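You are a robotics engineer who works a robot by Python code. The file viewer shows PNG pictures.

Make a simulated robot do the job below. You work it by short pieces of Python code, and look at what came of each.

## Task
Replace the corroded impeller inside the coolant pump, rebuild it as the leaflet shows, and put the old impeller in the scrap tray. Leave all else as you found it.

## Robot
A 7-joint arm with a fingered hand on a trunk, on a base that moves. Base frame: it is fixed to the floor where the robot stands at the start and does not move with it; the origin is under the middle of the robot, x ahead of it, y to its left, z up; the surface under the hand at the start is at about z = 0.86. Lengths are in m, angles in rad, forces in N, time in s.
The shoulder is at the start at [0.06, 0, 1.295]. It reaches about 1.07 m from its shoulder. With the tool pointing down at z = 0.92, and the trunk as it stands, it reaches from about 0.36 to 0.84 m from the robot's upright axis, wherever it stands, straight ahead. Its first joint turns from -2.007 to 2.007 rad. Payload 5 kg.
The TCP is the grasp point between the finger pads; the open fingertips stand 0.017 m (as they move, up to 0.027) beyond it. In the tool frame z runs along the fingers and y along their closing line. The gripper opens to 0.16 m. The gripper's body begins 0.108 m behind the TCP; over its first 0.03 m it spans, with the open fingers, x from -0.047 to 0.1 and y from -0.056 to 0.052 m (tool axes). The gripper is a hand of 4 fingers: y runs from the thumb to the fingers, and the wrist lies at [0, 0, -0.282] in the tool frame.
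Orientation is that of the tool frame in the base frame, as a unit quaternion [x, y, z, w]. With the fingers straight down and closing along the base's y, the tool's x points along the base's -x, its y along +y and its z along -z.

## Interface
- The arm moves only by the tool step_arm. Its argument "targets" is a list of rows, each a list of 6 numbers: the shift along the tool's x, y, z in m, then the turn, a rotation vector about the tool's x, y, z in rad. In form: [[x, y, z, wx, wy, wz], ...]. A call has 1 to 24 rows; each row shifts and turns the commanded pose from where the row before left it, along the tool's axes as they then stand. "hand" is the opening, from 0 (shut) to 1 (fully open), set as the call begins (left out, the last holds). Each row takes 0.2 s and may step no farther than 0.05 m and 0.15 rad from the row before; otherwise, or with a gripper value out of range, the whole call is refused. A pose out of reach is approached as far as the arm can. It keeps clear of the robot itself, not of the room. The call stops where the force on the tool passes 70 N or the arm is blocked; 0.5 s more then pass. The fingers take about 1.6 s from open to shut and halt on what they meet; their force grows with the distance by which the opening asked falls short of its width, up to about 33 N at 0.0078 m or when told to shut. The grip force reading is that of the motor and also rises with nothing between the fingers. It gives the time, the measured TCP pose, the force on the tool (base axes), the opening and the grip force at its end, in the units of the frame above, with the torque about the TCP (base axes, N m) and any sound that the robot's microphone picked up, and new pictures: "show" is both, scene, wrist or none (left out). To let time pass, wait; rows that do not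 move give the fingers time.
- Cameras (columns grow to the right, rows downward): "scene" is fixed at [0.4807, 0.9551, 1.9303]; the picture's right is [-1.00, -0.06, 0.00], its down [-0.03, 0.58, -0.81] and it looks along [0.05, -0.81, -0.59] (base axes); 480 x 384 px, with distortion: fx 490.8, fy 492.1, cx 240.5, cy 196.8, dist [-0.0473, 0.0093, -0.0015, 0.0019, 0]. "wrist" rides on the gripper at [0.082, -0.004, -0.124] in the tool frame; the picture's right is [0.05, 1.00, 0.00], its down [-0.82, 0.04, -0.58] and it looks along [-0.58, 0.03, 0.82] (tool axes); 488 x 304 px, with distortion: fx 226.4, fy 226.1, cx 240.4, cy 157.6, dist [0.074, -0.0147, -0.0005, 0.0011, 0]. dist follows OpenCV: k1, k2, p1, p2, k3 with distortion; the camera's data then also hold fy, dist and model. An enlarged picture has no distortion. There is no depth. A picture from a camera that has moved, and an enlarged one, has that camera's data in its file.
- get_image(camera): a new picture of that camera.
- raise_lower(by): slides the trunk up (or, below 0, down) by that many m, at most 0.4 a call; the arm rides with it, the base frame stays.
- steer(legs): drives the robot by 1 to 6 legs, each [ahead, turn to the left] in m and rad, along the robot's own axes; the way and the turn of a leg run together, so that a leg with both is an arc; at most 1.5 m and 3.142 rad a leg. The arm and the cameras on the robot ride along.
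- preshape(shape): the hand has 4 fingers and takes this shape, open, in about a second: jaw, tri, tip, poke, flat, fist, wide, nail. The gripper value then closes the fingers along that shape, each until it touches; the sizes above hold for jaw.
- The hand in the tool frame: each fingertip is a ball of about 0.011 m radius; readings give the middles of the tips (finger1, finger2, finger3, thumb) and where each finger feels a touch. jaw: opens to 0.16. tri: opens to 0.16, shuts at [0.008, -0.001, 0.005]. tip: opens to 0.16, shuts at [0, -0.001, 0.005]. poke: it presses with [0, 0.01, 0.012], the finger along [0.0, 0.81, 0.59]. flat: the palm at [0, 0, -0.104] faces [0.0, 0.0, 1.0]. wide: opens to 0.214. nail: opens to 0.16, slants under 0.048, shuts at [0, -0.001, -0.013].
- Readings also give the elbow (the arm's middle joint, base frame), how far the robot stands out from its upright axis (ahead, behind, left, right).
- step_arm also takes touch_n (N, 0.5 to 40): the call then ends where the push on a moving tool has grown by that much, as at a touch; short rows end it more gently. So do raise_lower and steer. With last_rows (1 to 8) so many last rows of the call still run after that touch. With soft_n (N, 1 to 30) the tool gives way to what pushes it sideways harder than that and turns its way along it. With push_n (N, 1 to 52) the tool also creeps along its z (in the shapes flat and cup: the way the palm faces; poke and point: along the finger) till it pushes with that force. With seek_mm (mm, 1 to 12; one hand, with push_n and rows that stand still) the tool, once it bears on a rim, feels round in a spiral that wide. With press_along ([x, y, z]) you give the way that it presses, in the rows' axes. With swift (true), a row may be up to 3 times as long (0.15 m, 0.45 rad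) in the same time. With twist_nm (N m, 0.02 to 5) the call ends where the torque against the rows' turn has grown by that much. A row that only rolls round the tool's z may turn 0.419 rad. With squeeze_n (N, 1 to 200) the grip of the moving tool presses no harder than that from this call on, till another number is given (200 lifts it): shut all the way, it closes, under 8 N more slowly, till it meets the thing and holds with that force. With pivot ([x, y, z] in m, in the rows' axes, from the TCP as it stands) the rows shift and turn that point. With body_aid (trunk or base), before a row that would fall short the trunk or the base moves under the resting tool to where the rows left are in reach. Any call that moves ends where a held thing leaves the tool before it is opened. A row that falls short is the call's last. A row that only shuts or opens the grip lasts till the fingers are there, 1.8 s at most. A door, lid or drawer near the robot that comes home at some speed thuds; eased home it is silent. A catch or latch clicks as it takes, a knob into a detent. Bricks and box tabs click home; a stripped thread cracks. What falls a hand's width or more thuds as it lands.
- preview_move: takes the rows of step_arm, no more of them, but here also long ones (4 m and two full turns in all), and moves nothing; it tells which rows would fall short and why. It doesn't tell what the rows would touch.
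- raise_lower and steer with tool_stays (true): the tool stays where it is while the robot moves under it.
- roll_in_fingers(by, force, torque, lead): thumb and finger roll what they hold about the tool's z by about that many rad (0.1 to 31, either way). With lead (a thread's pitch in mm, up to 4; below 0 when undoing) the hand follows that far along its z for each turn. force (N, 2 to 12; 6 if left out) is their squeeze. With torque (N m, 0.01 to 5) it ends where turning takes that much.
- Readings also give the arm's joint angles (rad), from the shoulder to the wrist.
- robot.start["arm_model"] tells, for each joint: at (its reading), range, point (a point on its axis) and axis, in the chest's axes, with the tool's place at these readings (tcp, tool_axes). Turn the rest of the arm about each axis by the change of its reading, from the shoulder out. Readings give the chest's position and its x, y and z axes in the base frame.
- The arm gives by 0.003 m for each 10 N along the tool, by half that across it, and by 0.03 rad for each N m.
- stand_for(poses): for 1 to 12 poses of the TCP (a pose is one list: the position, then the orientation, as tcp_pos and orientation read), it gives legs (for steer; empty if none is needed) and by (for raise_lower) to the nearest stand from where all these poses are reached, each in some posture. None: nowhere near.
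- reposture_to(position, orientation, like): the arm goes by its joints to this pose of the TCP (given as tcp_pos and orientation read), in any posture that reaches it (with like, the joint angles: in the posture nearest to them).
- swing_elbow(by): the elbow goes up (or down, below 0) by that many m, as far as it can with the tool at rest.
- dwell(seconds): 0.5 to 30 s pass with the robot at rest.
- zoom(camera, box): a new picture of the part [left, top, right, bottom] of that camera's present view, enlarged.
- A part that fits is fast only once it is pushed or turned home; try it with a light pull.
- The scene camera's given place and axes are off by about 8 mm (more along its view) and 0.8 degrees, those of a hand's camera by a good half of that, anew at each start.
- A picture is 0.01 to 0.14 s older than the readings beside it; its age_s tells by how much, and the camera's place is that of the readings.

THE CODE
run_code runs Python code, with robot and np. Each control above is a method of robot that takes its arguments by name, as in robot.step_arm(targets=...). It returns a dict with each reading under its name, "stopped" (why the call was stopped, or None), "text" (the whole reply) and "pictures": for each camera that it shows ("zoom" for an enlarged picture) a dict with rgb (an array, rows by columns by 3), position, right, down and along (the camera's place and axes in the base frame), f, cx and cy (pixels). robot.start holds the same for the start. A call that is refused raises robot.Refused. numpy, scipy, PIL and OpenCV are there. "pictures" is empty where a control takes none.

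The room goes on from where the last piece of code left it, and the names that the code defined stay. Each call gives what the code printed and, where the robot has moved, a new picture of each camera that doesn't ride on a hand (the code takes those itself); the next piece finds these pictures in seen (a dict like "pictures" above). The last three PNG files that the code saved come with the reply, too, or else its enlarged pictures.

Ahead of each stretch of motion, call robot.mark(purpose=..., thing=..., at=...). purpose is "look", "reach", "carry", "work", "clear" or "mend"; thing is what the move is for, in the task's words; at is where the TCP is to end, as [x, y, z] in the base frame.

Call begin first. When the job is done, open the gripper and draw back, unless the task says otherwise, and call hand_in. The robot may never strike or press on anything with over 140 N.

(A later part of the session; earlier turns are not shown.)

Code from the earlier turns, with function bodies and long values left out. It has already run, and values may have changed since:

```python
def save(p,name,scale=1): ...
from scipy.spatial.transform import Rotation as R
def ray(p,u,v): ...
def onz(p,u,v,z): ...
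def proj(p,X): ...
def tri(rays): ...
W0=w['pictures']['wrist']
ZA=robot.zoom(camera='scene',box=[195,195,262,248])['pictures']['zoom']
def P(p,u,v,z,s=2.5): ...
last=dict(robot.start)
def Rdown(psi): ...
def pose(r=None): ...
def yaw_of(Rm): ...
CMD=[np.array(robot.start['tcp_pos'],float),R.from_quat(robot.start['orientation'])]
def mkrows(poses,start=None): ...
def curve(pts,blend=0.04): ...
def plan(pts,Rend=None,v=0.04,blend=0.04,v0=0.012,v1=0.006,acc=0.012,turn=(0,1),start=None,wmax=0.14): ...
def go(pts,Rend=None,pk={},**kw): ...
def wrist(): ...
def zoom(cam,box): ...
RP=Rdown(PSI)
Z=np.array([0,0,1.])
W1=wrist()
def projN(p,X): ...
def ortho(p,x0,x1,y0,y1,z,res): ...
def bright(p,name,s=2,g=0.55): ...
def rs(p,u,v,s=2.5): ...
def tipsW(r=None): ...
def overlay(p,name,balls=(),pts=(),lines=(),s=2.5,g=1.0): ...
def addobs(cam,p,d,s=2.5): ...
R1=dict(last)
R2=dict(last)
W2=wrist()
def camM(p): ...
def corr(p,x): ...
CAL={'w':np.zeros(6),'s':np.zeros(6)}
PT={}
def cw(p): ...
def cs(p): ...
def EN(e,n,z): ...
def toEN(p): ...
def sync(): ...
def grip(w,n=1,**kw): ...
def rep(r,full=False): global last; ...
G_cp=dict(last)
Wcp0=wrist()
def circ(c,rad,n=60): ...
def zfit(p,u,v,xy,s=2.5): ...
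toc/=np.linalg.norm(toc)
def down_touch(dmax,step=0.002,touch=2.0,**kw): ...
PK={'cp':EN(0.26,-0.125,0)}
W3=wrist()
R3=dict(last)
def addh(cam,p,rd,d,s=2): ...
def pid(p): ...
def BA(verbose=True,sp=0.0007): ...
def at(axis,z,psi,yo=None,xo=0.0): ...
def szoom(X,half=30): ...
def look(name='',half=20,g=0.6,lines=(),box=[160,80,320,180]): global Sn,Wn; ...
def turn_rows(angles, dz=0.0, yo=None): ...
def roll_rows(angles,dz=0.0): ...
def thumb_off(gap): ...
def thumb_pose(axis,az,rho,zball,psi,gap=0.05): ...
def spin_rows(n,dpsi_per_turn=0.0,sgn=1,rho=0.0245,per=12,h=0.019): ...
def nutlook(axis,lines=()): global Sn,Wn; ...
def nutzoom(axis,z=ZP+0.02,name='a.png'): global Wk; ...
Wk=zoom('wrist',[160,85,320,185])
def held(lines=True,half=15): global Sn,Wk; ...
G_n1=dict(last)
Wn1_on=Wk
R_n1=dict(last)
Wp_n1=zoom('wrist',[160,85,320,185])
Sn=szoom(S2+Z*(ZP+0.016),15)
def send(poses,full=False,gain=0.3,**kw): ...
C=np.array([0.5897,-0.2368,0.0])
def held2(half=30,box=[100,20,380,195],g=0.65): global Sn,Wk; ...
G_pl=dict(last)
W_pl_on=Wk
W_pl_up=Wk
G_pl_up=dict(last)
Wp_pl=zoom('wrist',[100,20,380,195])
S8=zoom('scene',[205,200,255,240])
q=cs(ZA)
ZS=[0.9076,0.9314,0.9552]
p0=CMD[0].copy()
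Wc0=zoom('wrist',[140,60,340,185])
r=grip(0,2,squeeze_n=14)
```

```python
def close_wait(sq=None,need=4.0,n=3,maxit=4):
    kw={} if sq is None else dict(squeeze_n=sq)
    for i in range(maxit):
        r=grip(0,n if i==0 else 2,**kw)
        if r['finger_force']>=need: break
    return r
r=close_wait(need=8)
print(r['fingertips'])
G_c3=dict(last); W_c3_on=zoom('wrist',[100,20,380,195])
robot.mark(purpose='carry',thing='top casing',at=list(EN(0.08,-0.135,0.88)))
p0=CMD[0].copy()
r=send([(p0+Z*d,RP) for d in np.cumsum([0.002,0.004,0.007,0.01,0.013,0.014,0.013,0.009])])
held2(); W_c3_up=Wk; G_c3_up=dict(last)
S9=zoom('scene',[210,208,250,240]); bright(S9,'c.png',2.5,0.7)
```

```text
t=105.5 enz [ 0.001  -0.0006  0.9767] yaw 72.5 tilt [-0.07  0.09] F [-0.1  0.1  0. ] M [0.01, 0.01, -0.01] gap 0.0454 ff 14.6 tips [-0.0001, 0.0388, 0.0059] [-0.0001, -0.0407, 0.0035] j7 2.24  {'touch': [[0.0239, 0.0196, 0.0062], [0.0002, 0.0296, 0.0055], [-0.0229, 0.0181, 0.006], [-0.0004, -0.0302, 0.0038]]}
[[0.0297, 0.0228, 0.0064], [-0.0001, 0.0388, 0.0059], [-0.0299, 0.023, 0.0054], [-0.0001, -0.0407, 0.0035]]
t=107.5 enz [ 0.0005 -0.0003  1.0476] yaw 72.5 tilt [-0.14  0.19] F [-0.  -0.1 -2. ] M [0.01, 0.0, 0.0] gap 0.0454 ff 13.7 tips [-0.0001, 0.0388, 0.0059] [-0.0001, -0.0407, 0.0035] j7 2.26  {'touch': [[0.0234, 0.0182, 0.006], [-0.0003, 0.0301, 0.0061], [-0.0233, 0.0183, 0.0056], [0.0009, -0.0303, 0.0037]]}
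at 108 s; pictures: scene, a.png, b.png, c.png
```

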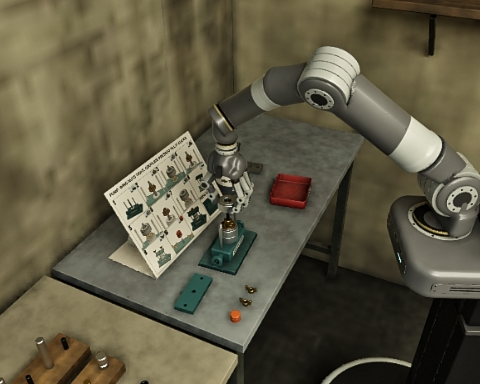

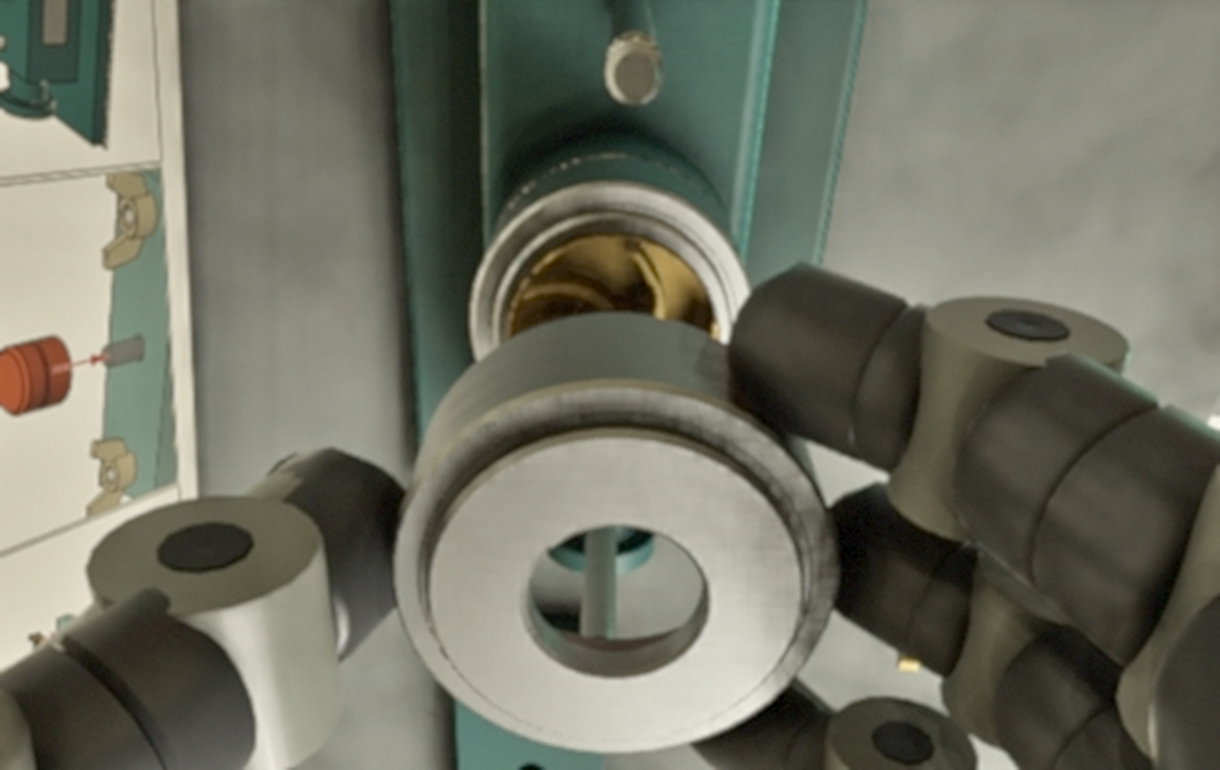

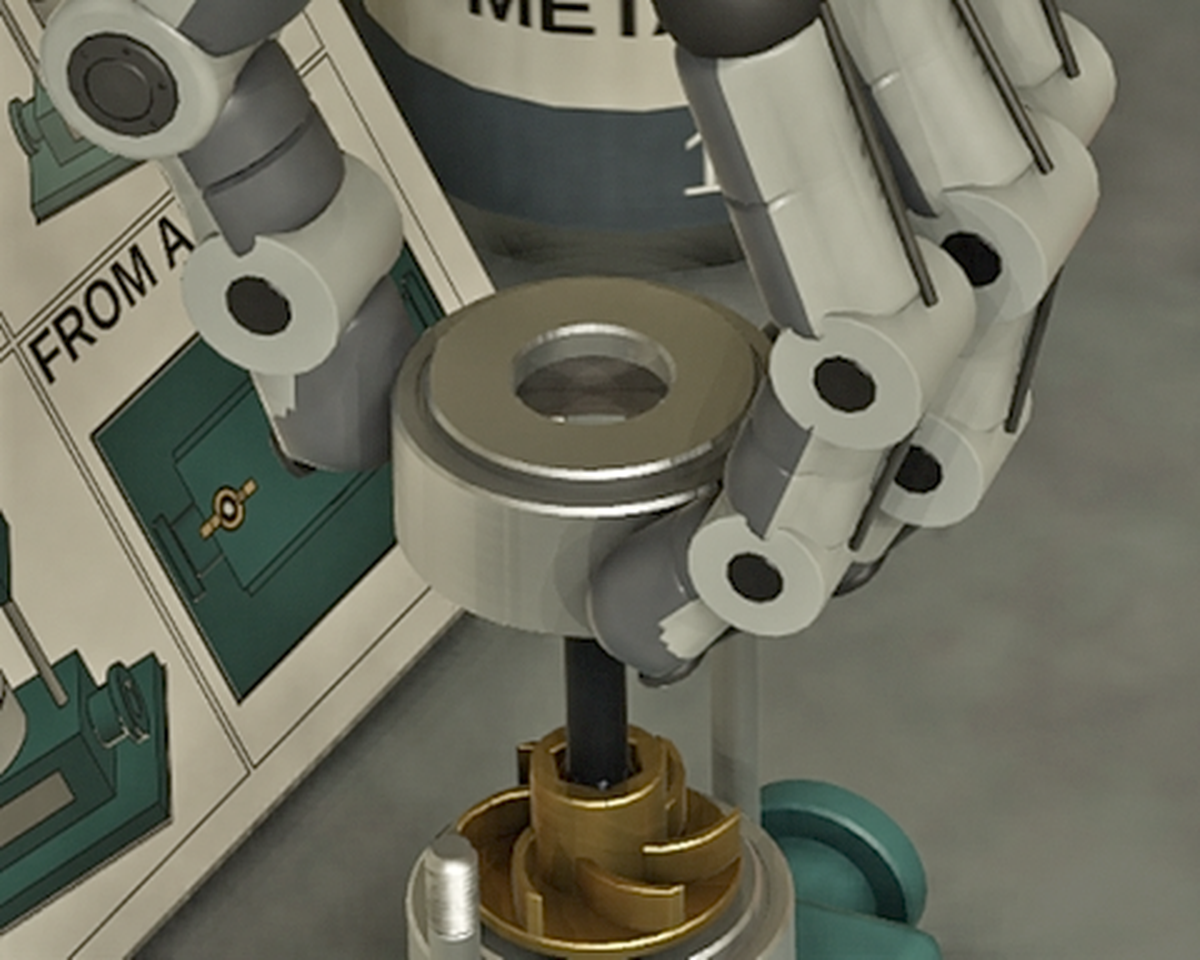

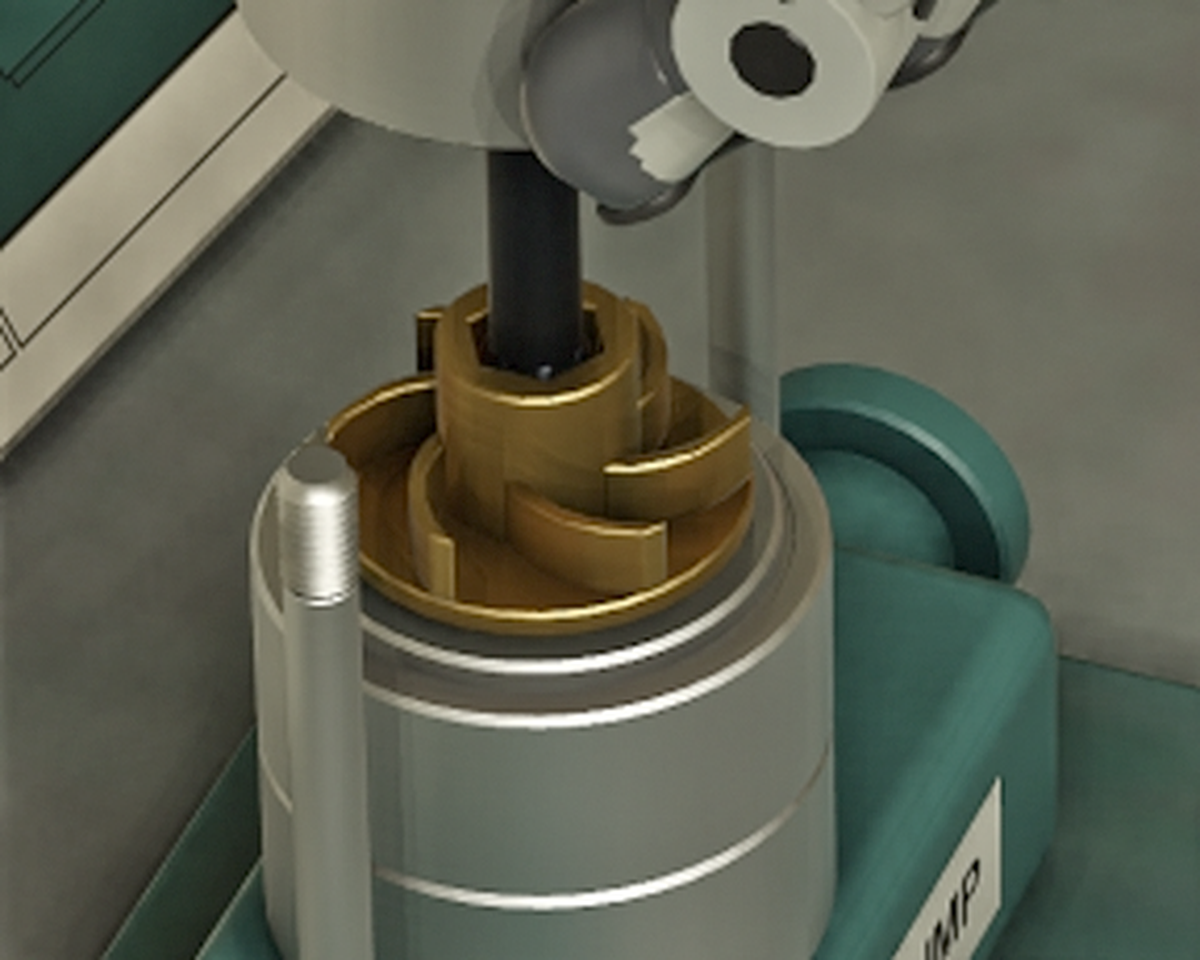

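```python
PK['c3']=EN(0.085,-0.135,0)
r=go([EN(0.02,-0.04,1.055),PK['c3']+Z*1.02,PK['c3']+Z*0.8805],RP,pk=dict(blend=[0.03,0.06],v1=0.003,acc=0.010))
R_c3=dict(last); CMD_c3=CMD[0].copy()
if r['ft_force'][2]<4:
    robot.mark(purpose='clear',thing='top casing',at=list(CMD[0]+Z*0.08))
    r=grip(0.074,2); print(r['fingertips'])
held2(); Wp_c3=Wk
S9=zoom('scene',[210,205,250,237]); bright(S9,'c.png',2.5,0.7)
```

```text
t=109.9 enz [ 0.0851 -0.1348  0.8796] yaw 72.5 tilt [-0.07  0.09] F [-0.4  0.  -2.9] M [-0.02, 0.01, 0.03] gap 0.0453 ff 14.3 tips [-0.0001, 0.0388, 0.0059] [0.0001, -0.0387, 0.004] j7 2.18  {'touch': [[0.0231, 0.0181, 0.0059], [0.0002, 0.0301, 0.0066], [-0.0227, 0.0179, 0.0065], [0.001, -0.0294, 0.0045]]}
t=111.2 enz [ 0.0851 -0.1348  0.8795] yaw 72.5 tilt [-0.07  0.09] F [-0.  -0.2 -1. ] M [-0.02, 0.03, 0.02] gap 0.0747 ff 0.1 tips [0.0006, 0.0474, 0.0066] [-0.0004, -0.0494, 0.0044] j7 2.18  {}
[[0.0296, 0.0483, 0.006], [0.0006, 0.0474, 0.0066], [-0.0292, 0.0479, 0.0058], [-0.0004, -0.0494, 0.0044]]
at 111 s; pictures: scene, a.png, b.png, c.png
```

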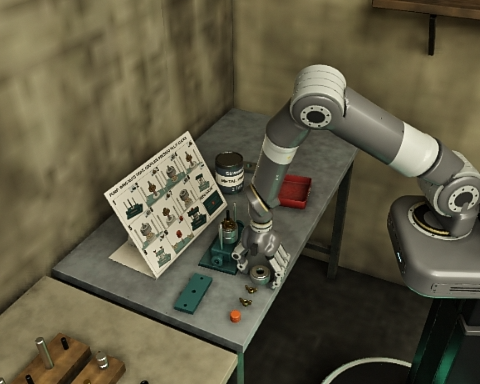

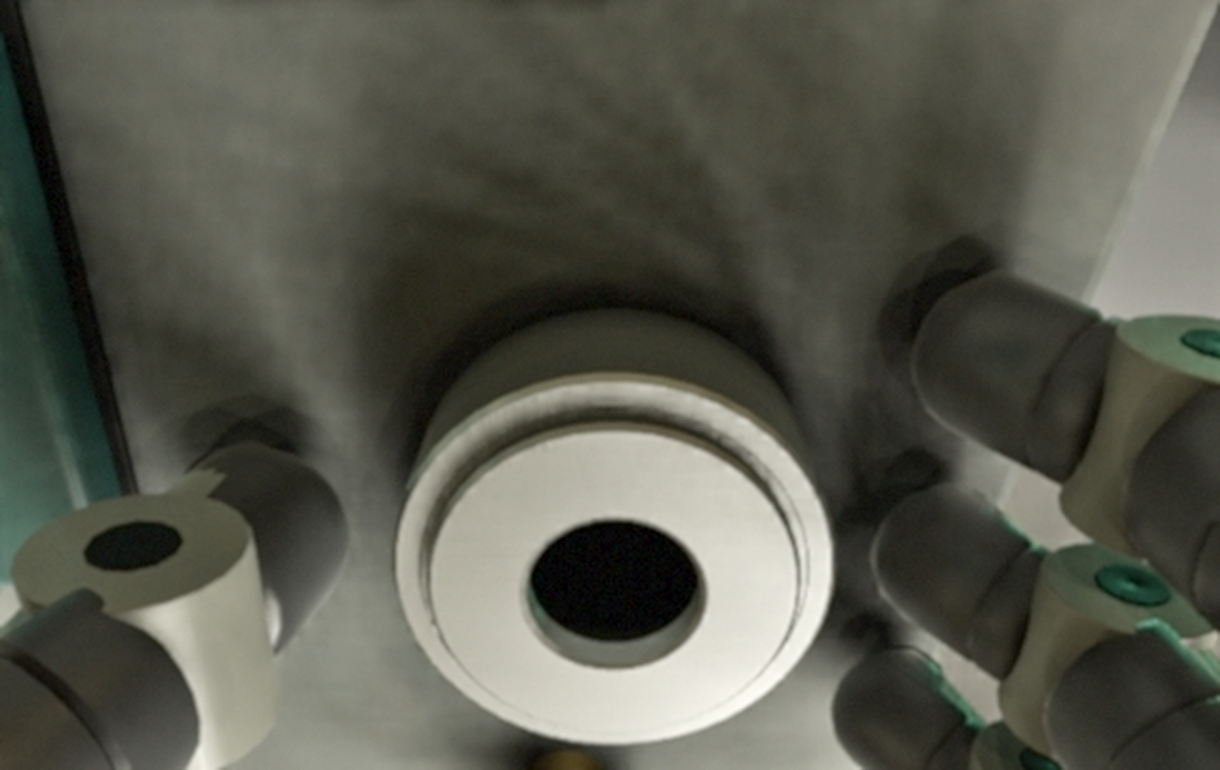

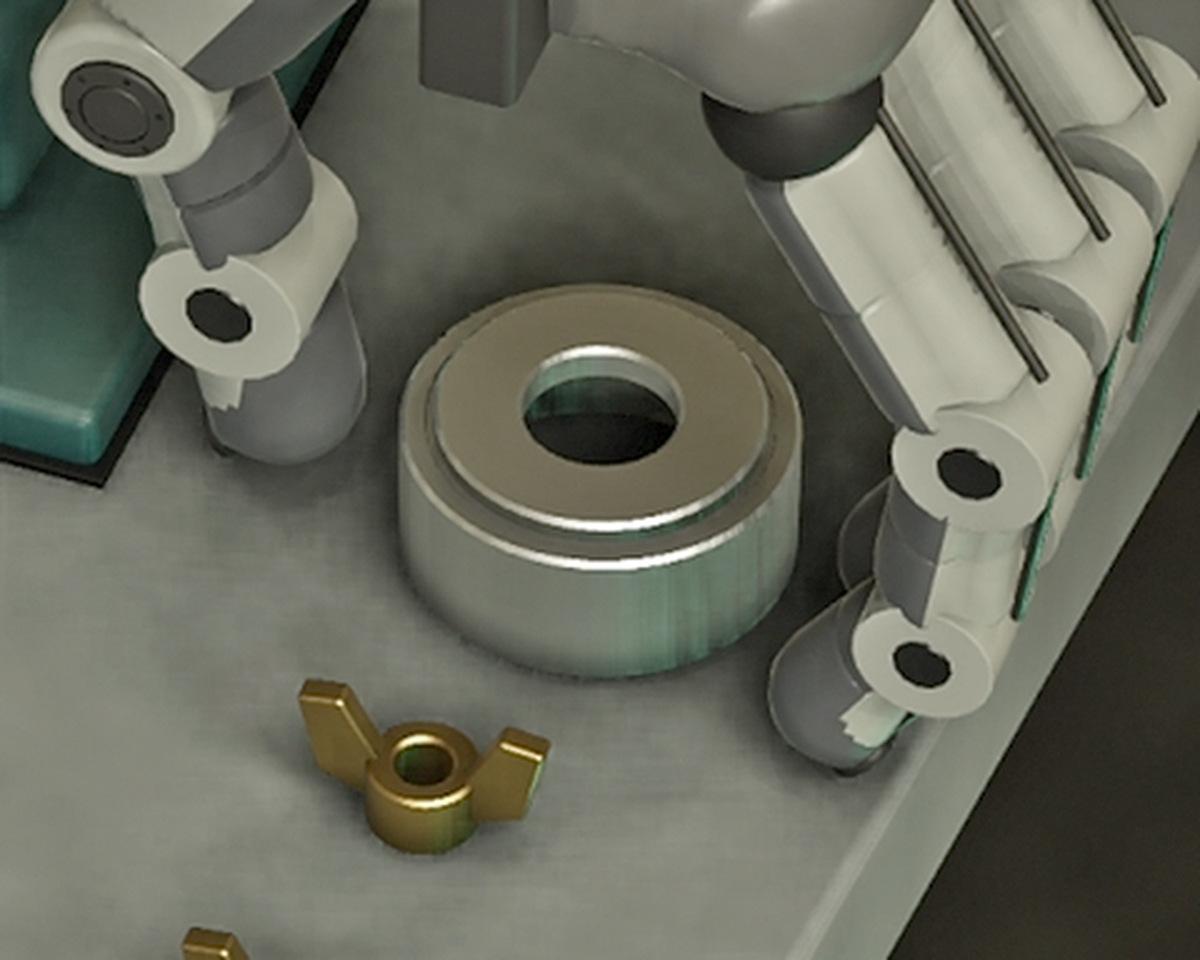

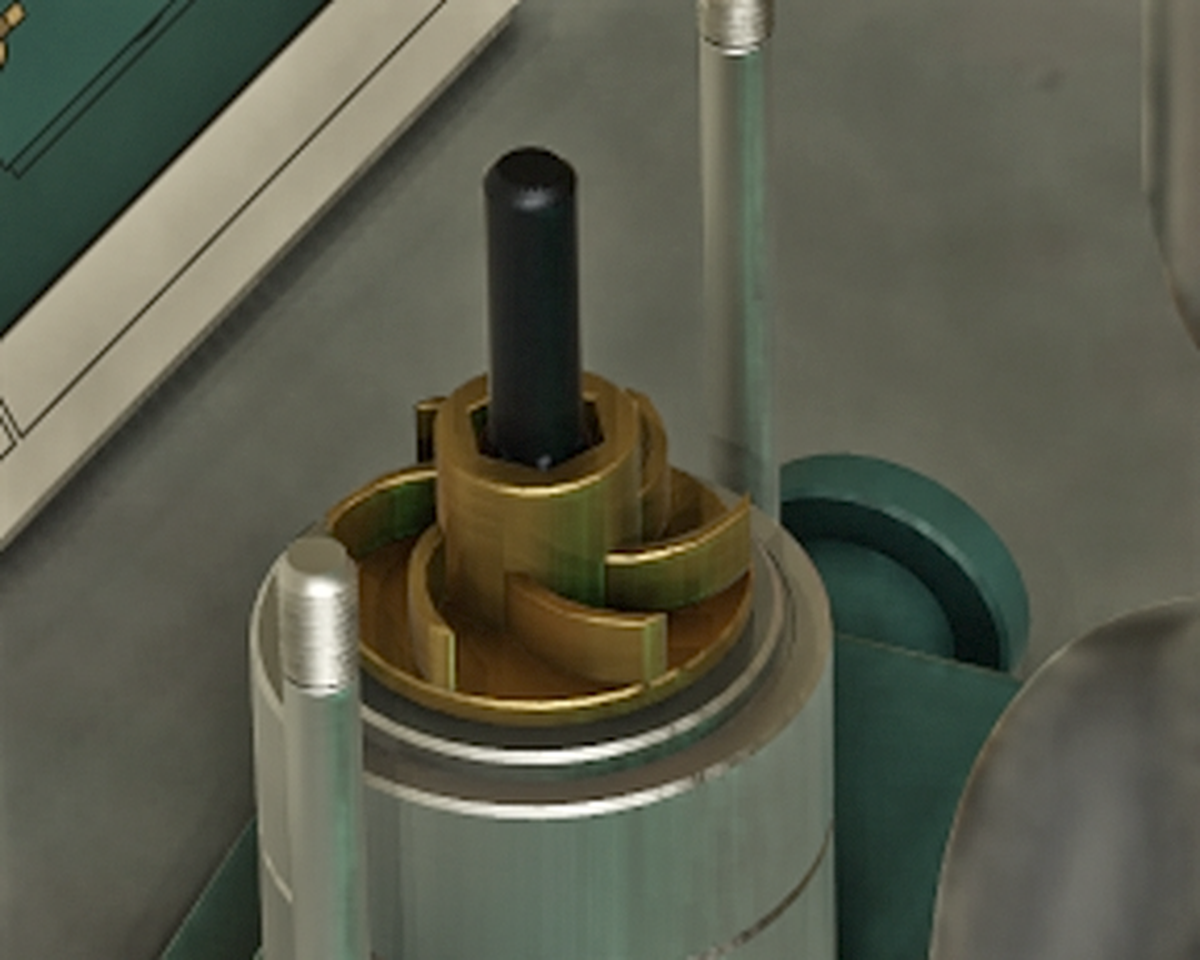

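```python
q=cs(S9)
print('hub top',zfit(q,537,489,C+toc*0.0100),zfit(q,535,428,C),'vane top at hub',zfit(q,515,573,C+toc*0.0104),'disc top',zfit(q,540,703,C+toc*0.0215),'disc bottom',zfit(q,540,725,C+toc*0.0218),'spigot',zfit(q,540,753,C+toc*0.0248),'shoulder',zfit(q,540,806,C+toc*0.029))
for u,v in [(443,627),(655,618),(746,503),(630,393),(425,402),(328,525)]:
    X=toEN(P(q,u,v,0.9712)); print('vane end',X,np.hypot(*X[:2]).round(4),np.degrees(np.arctan2(X[1],X[0])).round(0))
for u,v in [(515,574),(560,602),(605,617),(612,555),(680,548)]:
    X=toEN(P(q,u,v,0.9712)); print('vane',X,np.hypot(*X[:2]).round(4),np.degrees(np.arctan2(X[1],X[0])).round(0))
for u,v in [(468,411),(480,455),(545,473),(604,442),(595,398)]:
    X=toEN(P(q,u,v,0.983)); print('hex',X,np.hypot(*X[:2]).round(4),np.degrees(np.arctan2(X[1],X[0])).round(0))
```

```text
hub top 0.9818577339864635 0.9818738996139775 vane top at hub 0.9712723582825808 disc top 0.9631013173632531 disc bottom 0.9604427834182024 spigot 0.959220784090679 shoulder 0.95569718711845
vane end [0.0212 0.0021 0.9712] 0.0213 6.0
vane end [ 0.0124 -0.0177  0.9712] 0.0216 -55.0
vane end [-0.0083 -0.0196  0.9712] 0.0213 -113.0
vane end [-0.0212 -0.0016  0.9712] 0.0212 -176.0
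vane end [-0.0124  0.0178  0.9712] 0.0217 125.0
vane end [0.0099 0.0195 0.9712] 0.0219 63.0
vane [ 0.0107 -0.0016  0.9712] 0.0108 -8.0
vane [ 0.0133 -0.0076  0.9712] 0.0153 -30.0
vane [ 0.014  -0.0128  0.9712] 0.019 -42.0
vane [ 0.0044 -0.0098  0.9712] 0.0107 -66.0
vane [ 0.0009 -0.0159  0.9712] 0.0159 -87.0
hex [0.0012 0.0072 0.983 ] 0.0073 81.0
hex [0.0075 0.0033 0.983 ] 0.0082 24.0
hex [ 0.0079 -0.004   0.983 ] 0.0089 -27.0
hex [ 0.0011 -0.0078  0.983 ] 0.0079 -82.0
hex [-0.0053 -0.0043  0.983 ] 0.0068 -141.0
at 111 s; pictures: none, as the robot has not moved
```

```python
PSI_I=np.radians(65); RI=Rdown(PSI_I)
ZH=[0.982-2*0.0238,0.982-0.0238,0.982]   # hub tops
robot.mark(purpose='reach',thing='top impeller',at=list(EN(0,0,ZH[2]+0.0065)))
CMD[0]=CMD[0]+0.3*(pose()[0]-CMD[0]); p0=CMD[0].copy()
r=go([p0+Z*0.15,EN(0.02,-0.035,1.062),EN(0,0,1.055)],RI,pk=dict(blend=[0.07,0.04],turn=(0.3,1)))
r=rep(robot.preshape(shape='tip'))
Wi3=zoom('wrist',[190,50,290,112]); bright(Wi3,'c.png',2.5,0.7)
r=go([EN(0,0,ZH[2]+0.0065)],RI,hand=0.034/0.16,pk=dict(v=0.012,v0=0.008,v1=0.004))
held(False)
```

```text
t=113.7 enz [-0.002  -0.0008  1.0547] yaw 65.1 tilt [ 0.16 -0.01] F [ 0.2  0.2 -0.8] M [-0.02, 0.0, 0.0] gap 0.0747 ff 0.1 tips [0.0006, 0.0474, 0.0066] [-0.0004, -0.0494, 0.0044] j7 2.36  {}
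t=114.6 enz [-0.0019 -0.0009  1.0548] yaw 65.1 tilt [0.09 0.07] F [0.3 0.7 0.3] M [0.01, -0.02, -0.01] gap 0.1601 ff 0.0 tips [0.0002, 0.0918, 0.0068] [0.0006, -0.0923, 0.0049] j7 2.36  {}
t=116.3 enz [0.0004 0.0004 0.9881] yaw 65.1 tilt [0.09 0.07] F [ 0.  -0.2  0.2] M [-0.01, -0.01, -0.05] gap 0.0685 ff 0.0 tips [0.0002, 0.0372, 0.0069] [0.0001, -0.0543, 0.0055] j7 2.34  {}
at 117 s; pictures: scene, c.png, a.png, b.png
```

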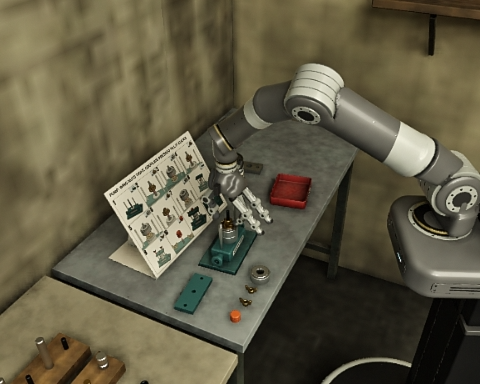

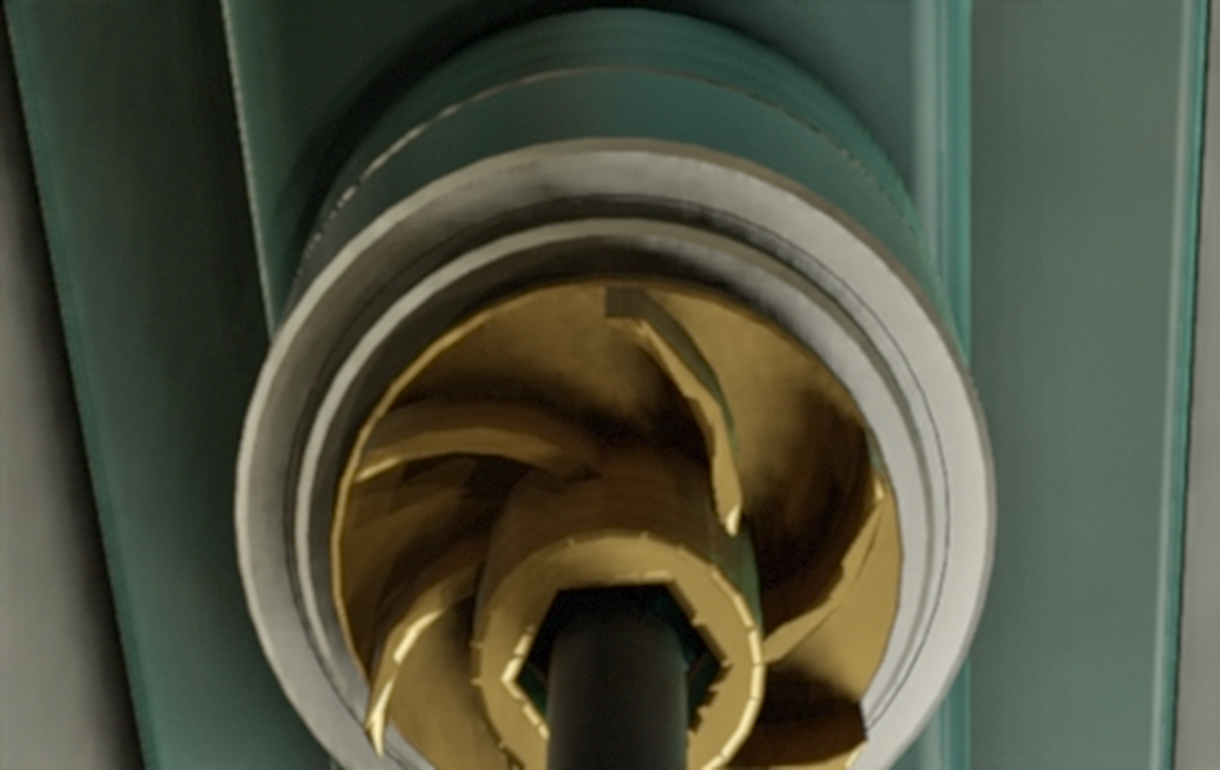

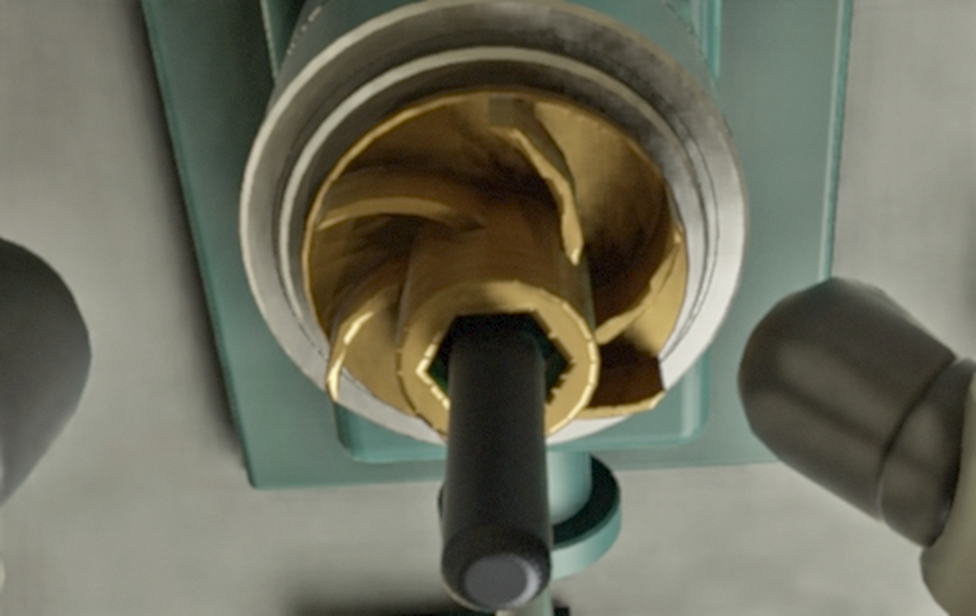

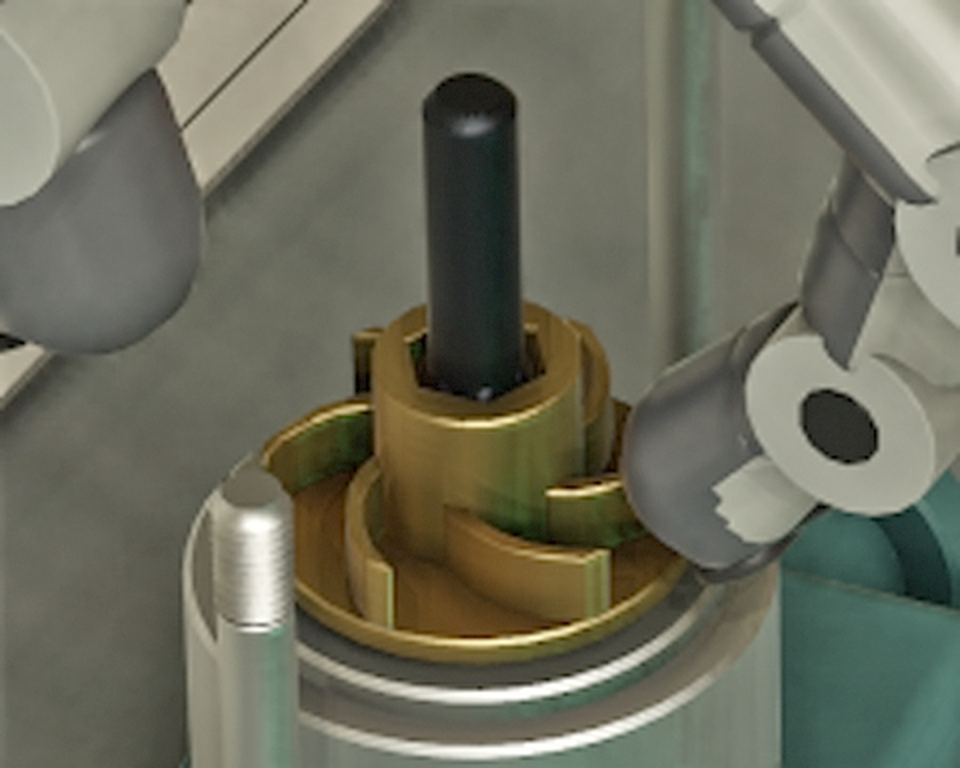

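```python
r=close_wait(10,need=4,n=4)
print(r['fingertips'])
held(False)
```

```text
t=119.0 enz [0.0021 0.0006 0.9896] yaw 65.1 tilt [0.09 0.07] F [ 0.1 -1.1  2.2] M [0.01, 0.05, 0.02] gap 0.0224 ff 10.0 tips [-0.0001, 0.0232, 0.0063] [0.0005, -0.0204, 0.0031] j7 2.34  {'touch': [None, [0.0035, 0.0209, 0.0173], None, [0.0006, -0.0145, 0.0078]]}
[[0.0305, 0.108, -0.0022], [-0.0001, 0.0232, 0.0063], [-0.0299, 0.1053, -0.0002], [0.0005, -0.0204, 0.0031]]
at 119 s; pictures: scene, a.png, b.png
```

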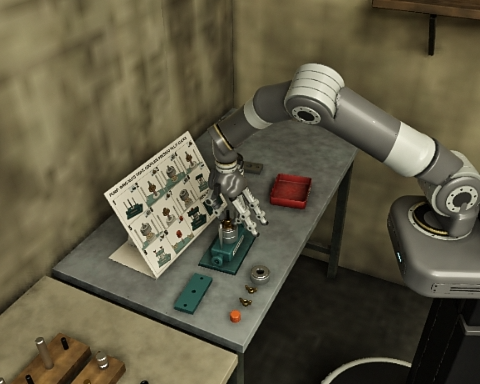

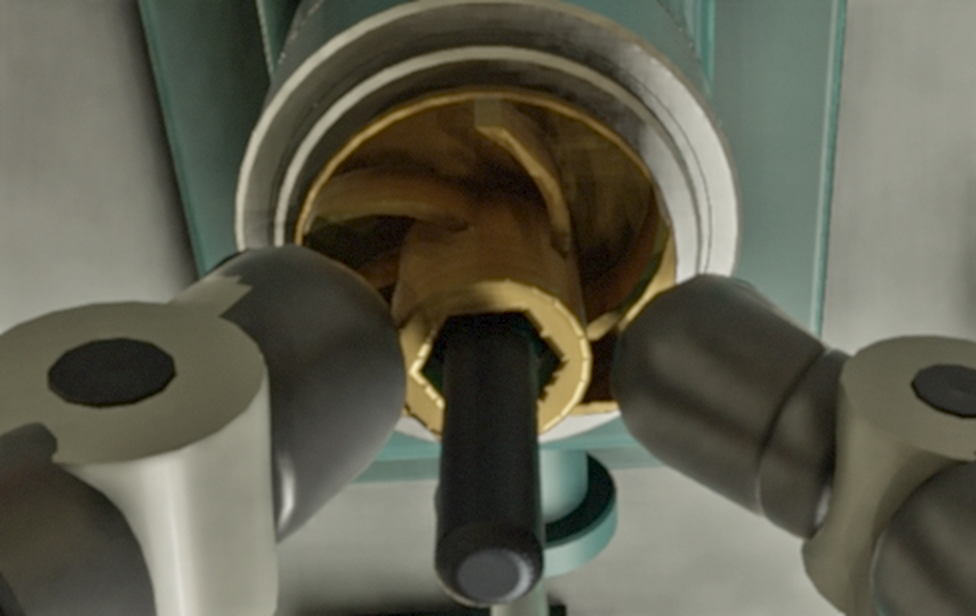

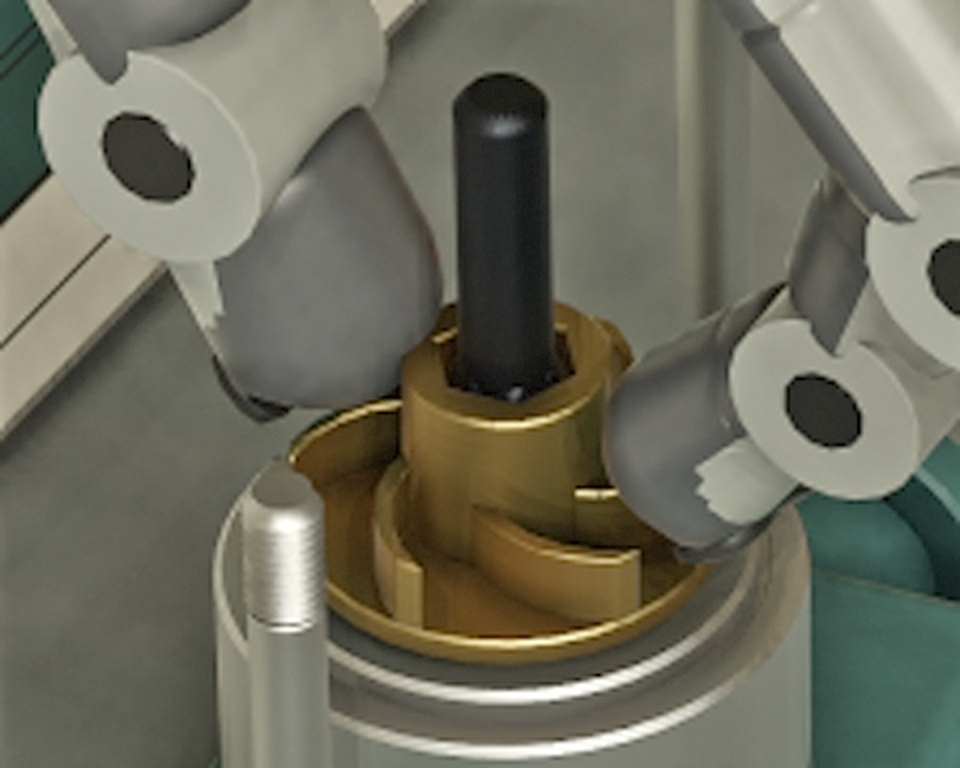

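```python
robot.mark(purpose='mend',thing='top impeller',at=list(EN(0,0,ZH[2]+0.0075)))
PSI_I=np.radians(56); RI=Rdown(PSI_I); pa=EN(0,0,ZH[2]+0.0075)
r=send([(CMD[0].copy(),CMD[1]),((CMD[0]+pa)/2,Rdown(np.radians(60.5))),(pa,RI)],hand=0.03/0.16)
r=close_wait(10,need=4,n=3)
print(r['fingertips'])
held(False)
```

```text
t=120.5 enz [0.0018 0.0009 0.9901] yaw 56.1 tilt [0. 0.] F [1.4 0.7 1. ] M [0.03, 0.01, -0.01] gap 0.0305 ff 0.1 tips [0.0006, 0.0263, 0.006] [-0.0001, -0.028, 0.0035] j7 2.47  {}
t=122.2 enz [0.0019 0.0006 0.9901] yaw 56.2 tilt [ 0.08 -0.08] F [ 0.2 -0.5  0.2] M [0.02, 0.08, -0.01] gap 0.0209 ff 9.9 tips [0.0007, 0.0217, 0.0077] [0.0, -0.0192, 0.003] j7 2.47  {'touch': [None, [-0.0038, 0.0209, 0.0189], None, [-0.0022, -0.0121, 0.0077]]}
[[0.0307, 0.1025, 0.0001], [0.0007, 0.0217, 0.0077], [-0.0299, 0.1027, 0.0007], [0.0, -0.0192, 0.003]]
at 122 s; pictures: scene, a.png, b.png
```

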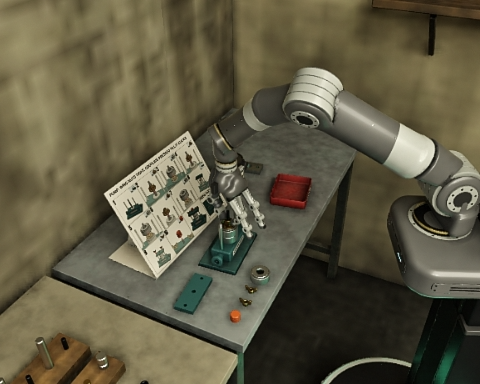

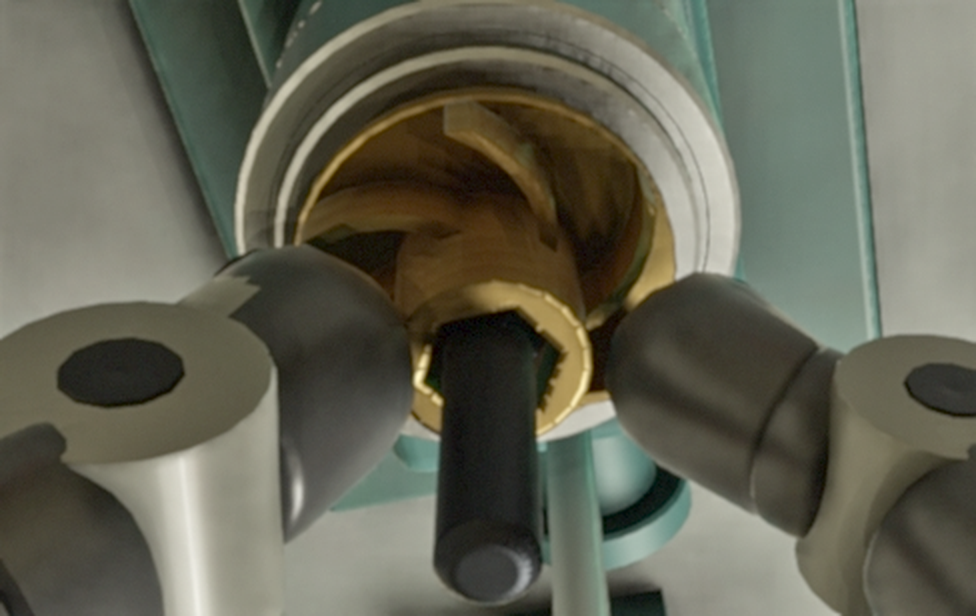

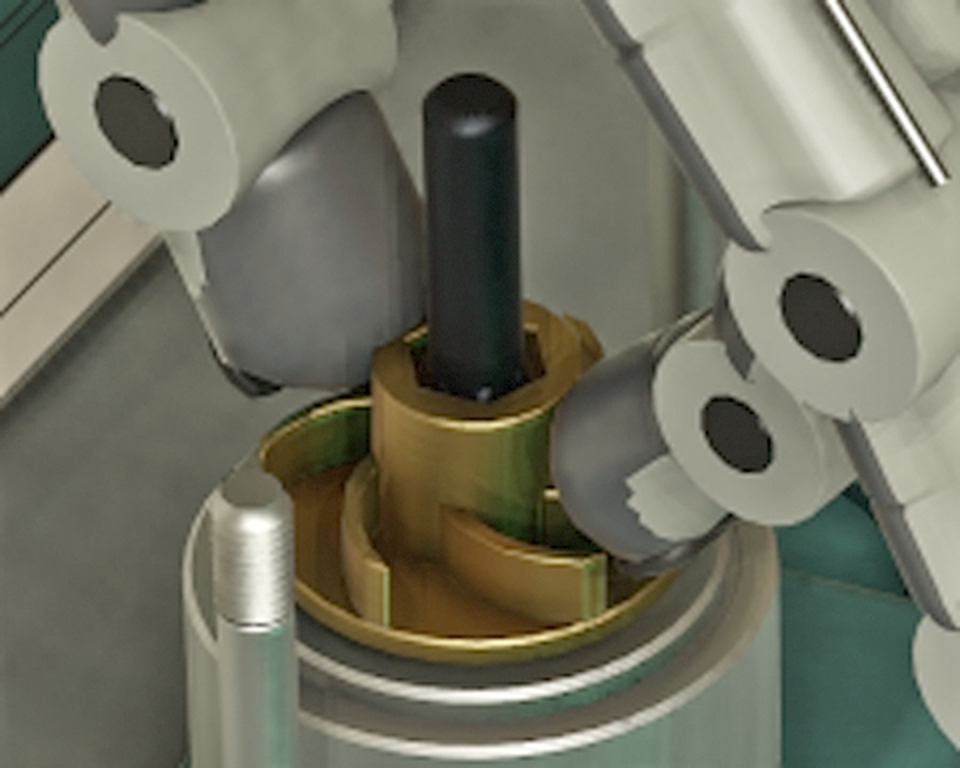

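```python
# wrist camera fixed in the tool frame (from the mean of readings)
def toolcam(p):
    q=dict(p); q['position']=CAM_T.copy(); q['right'],q['down'],q['along']=CAM_R.T; return corr(q,CAL['w'])
def _rel(p,rd):
    pp,Rm=pose(rd); return Rm.inv().apply(p['position']-pp),Rm.inv().as_matrix()@camM(p)
rels=[_rel(W0,robot.start),_rel(W1,R1),_rel(W2,R2),_rel(W3,R3),_rel(Wcp0,G_cp),_rel(Wp_n1,R_n1),_rel(W_pl_up,G_pl_up),_rel(W_c3_up,G_c3_up),_rel(Wk,last),_rel(Wn1_on,G_n1),_rel(W_pl_on,G_pl)]
print(np.array([a for a,b in rels]))
CAM_T=np.array([0.082,-0.004,-0.124]); CAM_R=R.from_matrix([b for a,b in rels]).mean().as_matrix(); print(np.mean([a for a,b in rels],0),CAM_R.T)
def T(p,u,v,z,s=2): return P(toolcam(p),u,v,z,s)
for zt in (0.9895,0.9905):
    print('hub',T(Wk,492,363,zt-0.982),'shaft',T(Wk,489,570,zt-1.0157))
print('nut ref',T(Wn1_on,500,386,0.0017),T(Wn1_on,498,333,0.0112))
```

```text
[[ 0.082  -0.0016 -0.1236]
 [ 0.0827 -0.0049 -0.1261]
 [ 0.0821 -0.0058 -0.1234]
 [ 0.0827 -0.0036 -0.1248]
 [ 0.082  -0.0054 -0.123 ]
 [ 0.0812 -0.0044 -0.1249]
 [ 0.0816 -0.0051 -0.1231]
 [ 0.0816 -0.0039 -0.1246]
 [ 0.082  -0.0033 -0.1242]
 [ 0.0816 -0.0056 -0.123 ]
 [ 0.0822 -0.0043 -0.123 ]]
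[ 0.082  -0.0044 -0.124 ] [[ 0.0517  0.9987  0.0004]
 [-0.8149  0.0424 -0.5781]
 [-0.5773  0.0296  0.816 ]]
hub [0.0007 0.0003 0.0075] shaft [ 0.0009  0.     -0.0262]
hub [0.0001 0.0004 0.0085] shaft [ 0.0001  0.0001 -0.0252]
nut ref [0.0017 0.0011 0.0017] [0.0022 0.0009 0.0112]
at 122 s; pictures: none, as the robot has not moved
```

```python
def campose(p=None):
    p=p or wrist(); Rm=R.from_matrix(camM(p)@CAM_R.T); return p['position']-Rm.apply(CAM_T),Rm
print('cam-derived',toEN(campose(Wk)[0]),'cmd',toEN(CMD[0]),'read',toEN(pose()[0]))
LEAN=R.from_rotvec([np.radians(-6),0,0]); PIN=np.array([0,0.0,0.0048])
def ipose(xy,zc,psi):
    Rm=Rdown(psi)*LEAN; return np.array([xy[0],xy[1],zc])-Rm.apply(PIN),Rm
CMD[0]=EN(0,0,0.9897)
PSI_I=np.radians(60.5); pa,RI=ipose(C,ZH[2]+0.0028,PSI_I)
ps=plan([pa],RI,v=0.002,wmax=0.07); print(len(ps))
r=send([(CMD[0].copy(),CMD[1])]+ps,hand=0.028/0.16,gain=0)
r=close_wait(10,need=4,n=3)
print(r['fingertips'])
held(False); print('cam-derived',toEN(campose(Wk)[0]),'cmd',toEN(CMD[0]))
```

```text
cam-derived [0.0021 0.0002 0.9904] cmd [0.0005 0.0003 0.9897] read [0.0019 0.0006 0.9901]
2
t=123.9 enz [0.0012 0.0007 0.9911] yaw 60.2 tilt [ 0.86 -5.87] F [-0.4  0.2  1.2] M [0.0, -0.02, 0.01] gap 0.0281 ff 0.1 tips [-0.0007, 0.0255, 0.0072] [-0.0003, -0.0274, 0.0044] j7 2.42  {'touch': [None, None, None, [-0.0007, -0.0219, 0.0142]]}
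t=125.2 enz [0.001  0.0012 0.9916] yaw 60.2 tilt [ 1.27 -5.65] F [-0.5  1.5  2.9] M [-0.1, -0.07, -0.01] gap 0.0179 ff 9.8 tips [-0.0001, 0.0174, 0.0062] [-0.0002, -0.0201, 0.0045] j7 2.41  {'touch': [None, [0.0021, 0.0097, 0.007], None, [-0.0023, -0.0135, 0.0084]]}
[[0.0306, 0.1181, -0.0095], [-0.0001, 0.0174, 0.0062], [-0.0301, 0.118, -0.0085], [-0.0002, -0.0201, 0.0045]]
cam-derived [0.0006 0.0017 0.9907] cmd [-0.0001  0.0005  0.9896]
at 125 s; pictures: scene, a.png, b.png
```

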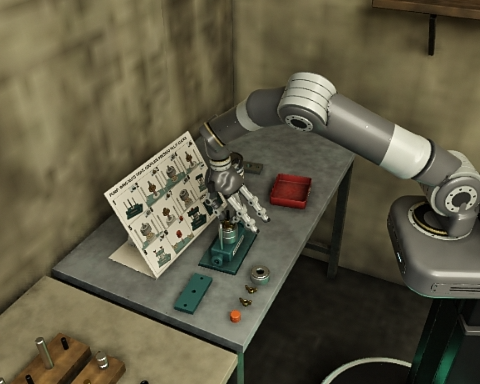

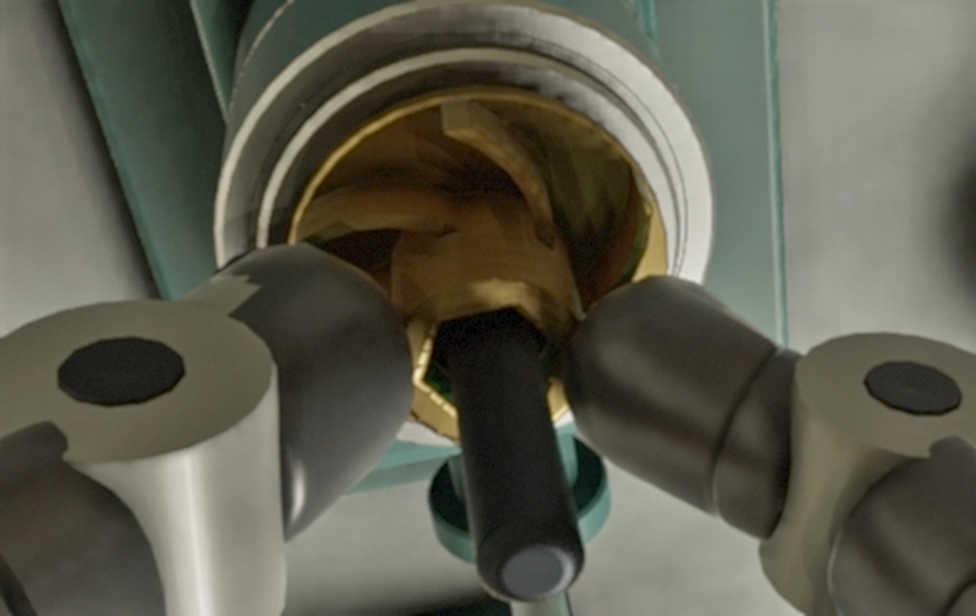

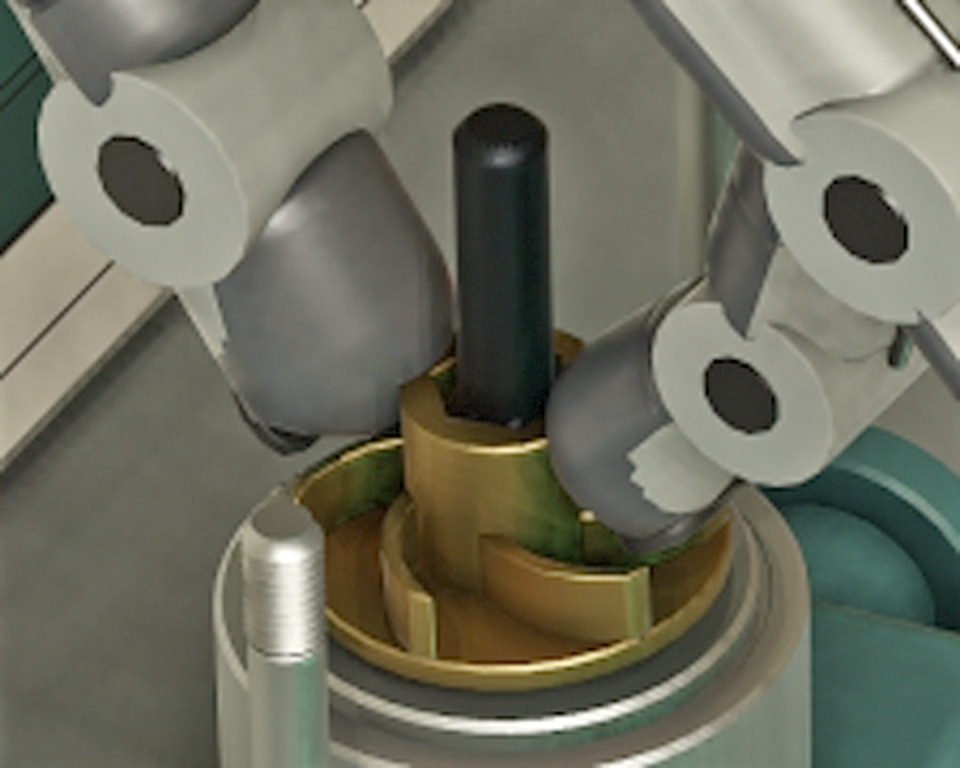

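```python
G_i3=dict(last); W_i3_on=Wk; S_i3_on=Sn
robot.mark(purpose='carry',thing='top impeller',at=list(EN(0.018,-0.135,0.888)))
p0=CMD[0].copy()
r=send([(p0+Z*d,RI) for d in np.cumsum([0.002,0.004,0.006,0.008,0.01,0.012,0.012,0.009,0.005])],gain=0)
held(False,half=20); W_i3_up=Wk; S_i3_up=Sn; G_i3_up=dict(last)
```

```text
t=127.5 enz [0.0023 0.0005 1.0583] yaw 60.2 tilt [ 1.26 -5.81] F [-1.1  0.5 -0.3] M [0.01, 0.02, 0.0] gap 0.0173 ff 9.8 tips [-0.0001, 0.0174, 0.0062] [-0.0002, -0.0201, 0.0045] j7 2.41  {'touch': [None, [0.0023, 0.0099, 0.009], None, [0.0008, -0.0144, 0.0092]]}
at 128 s; pictures: scene, a.png, b.png
```

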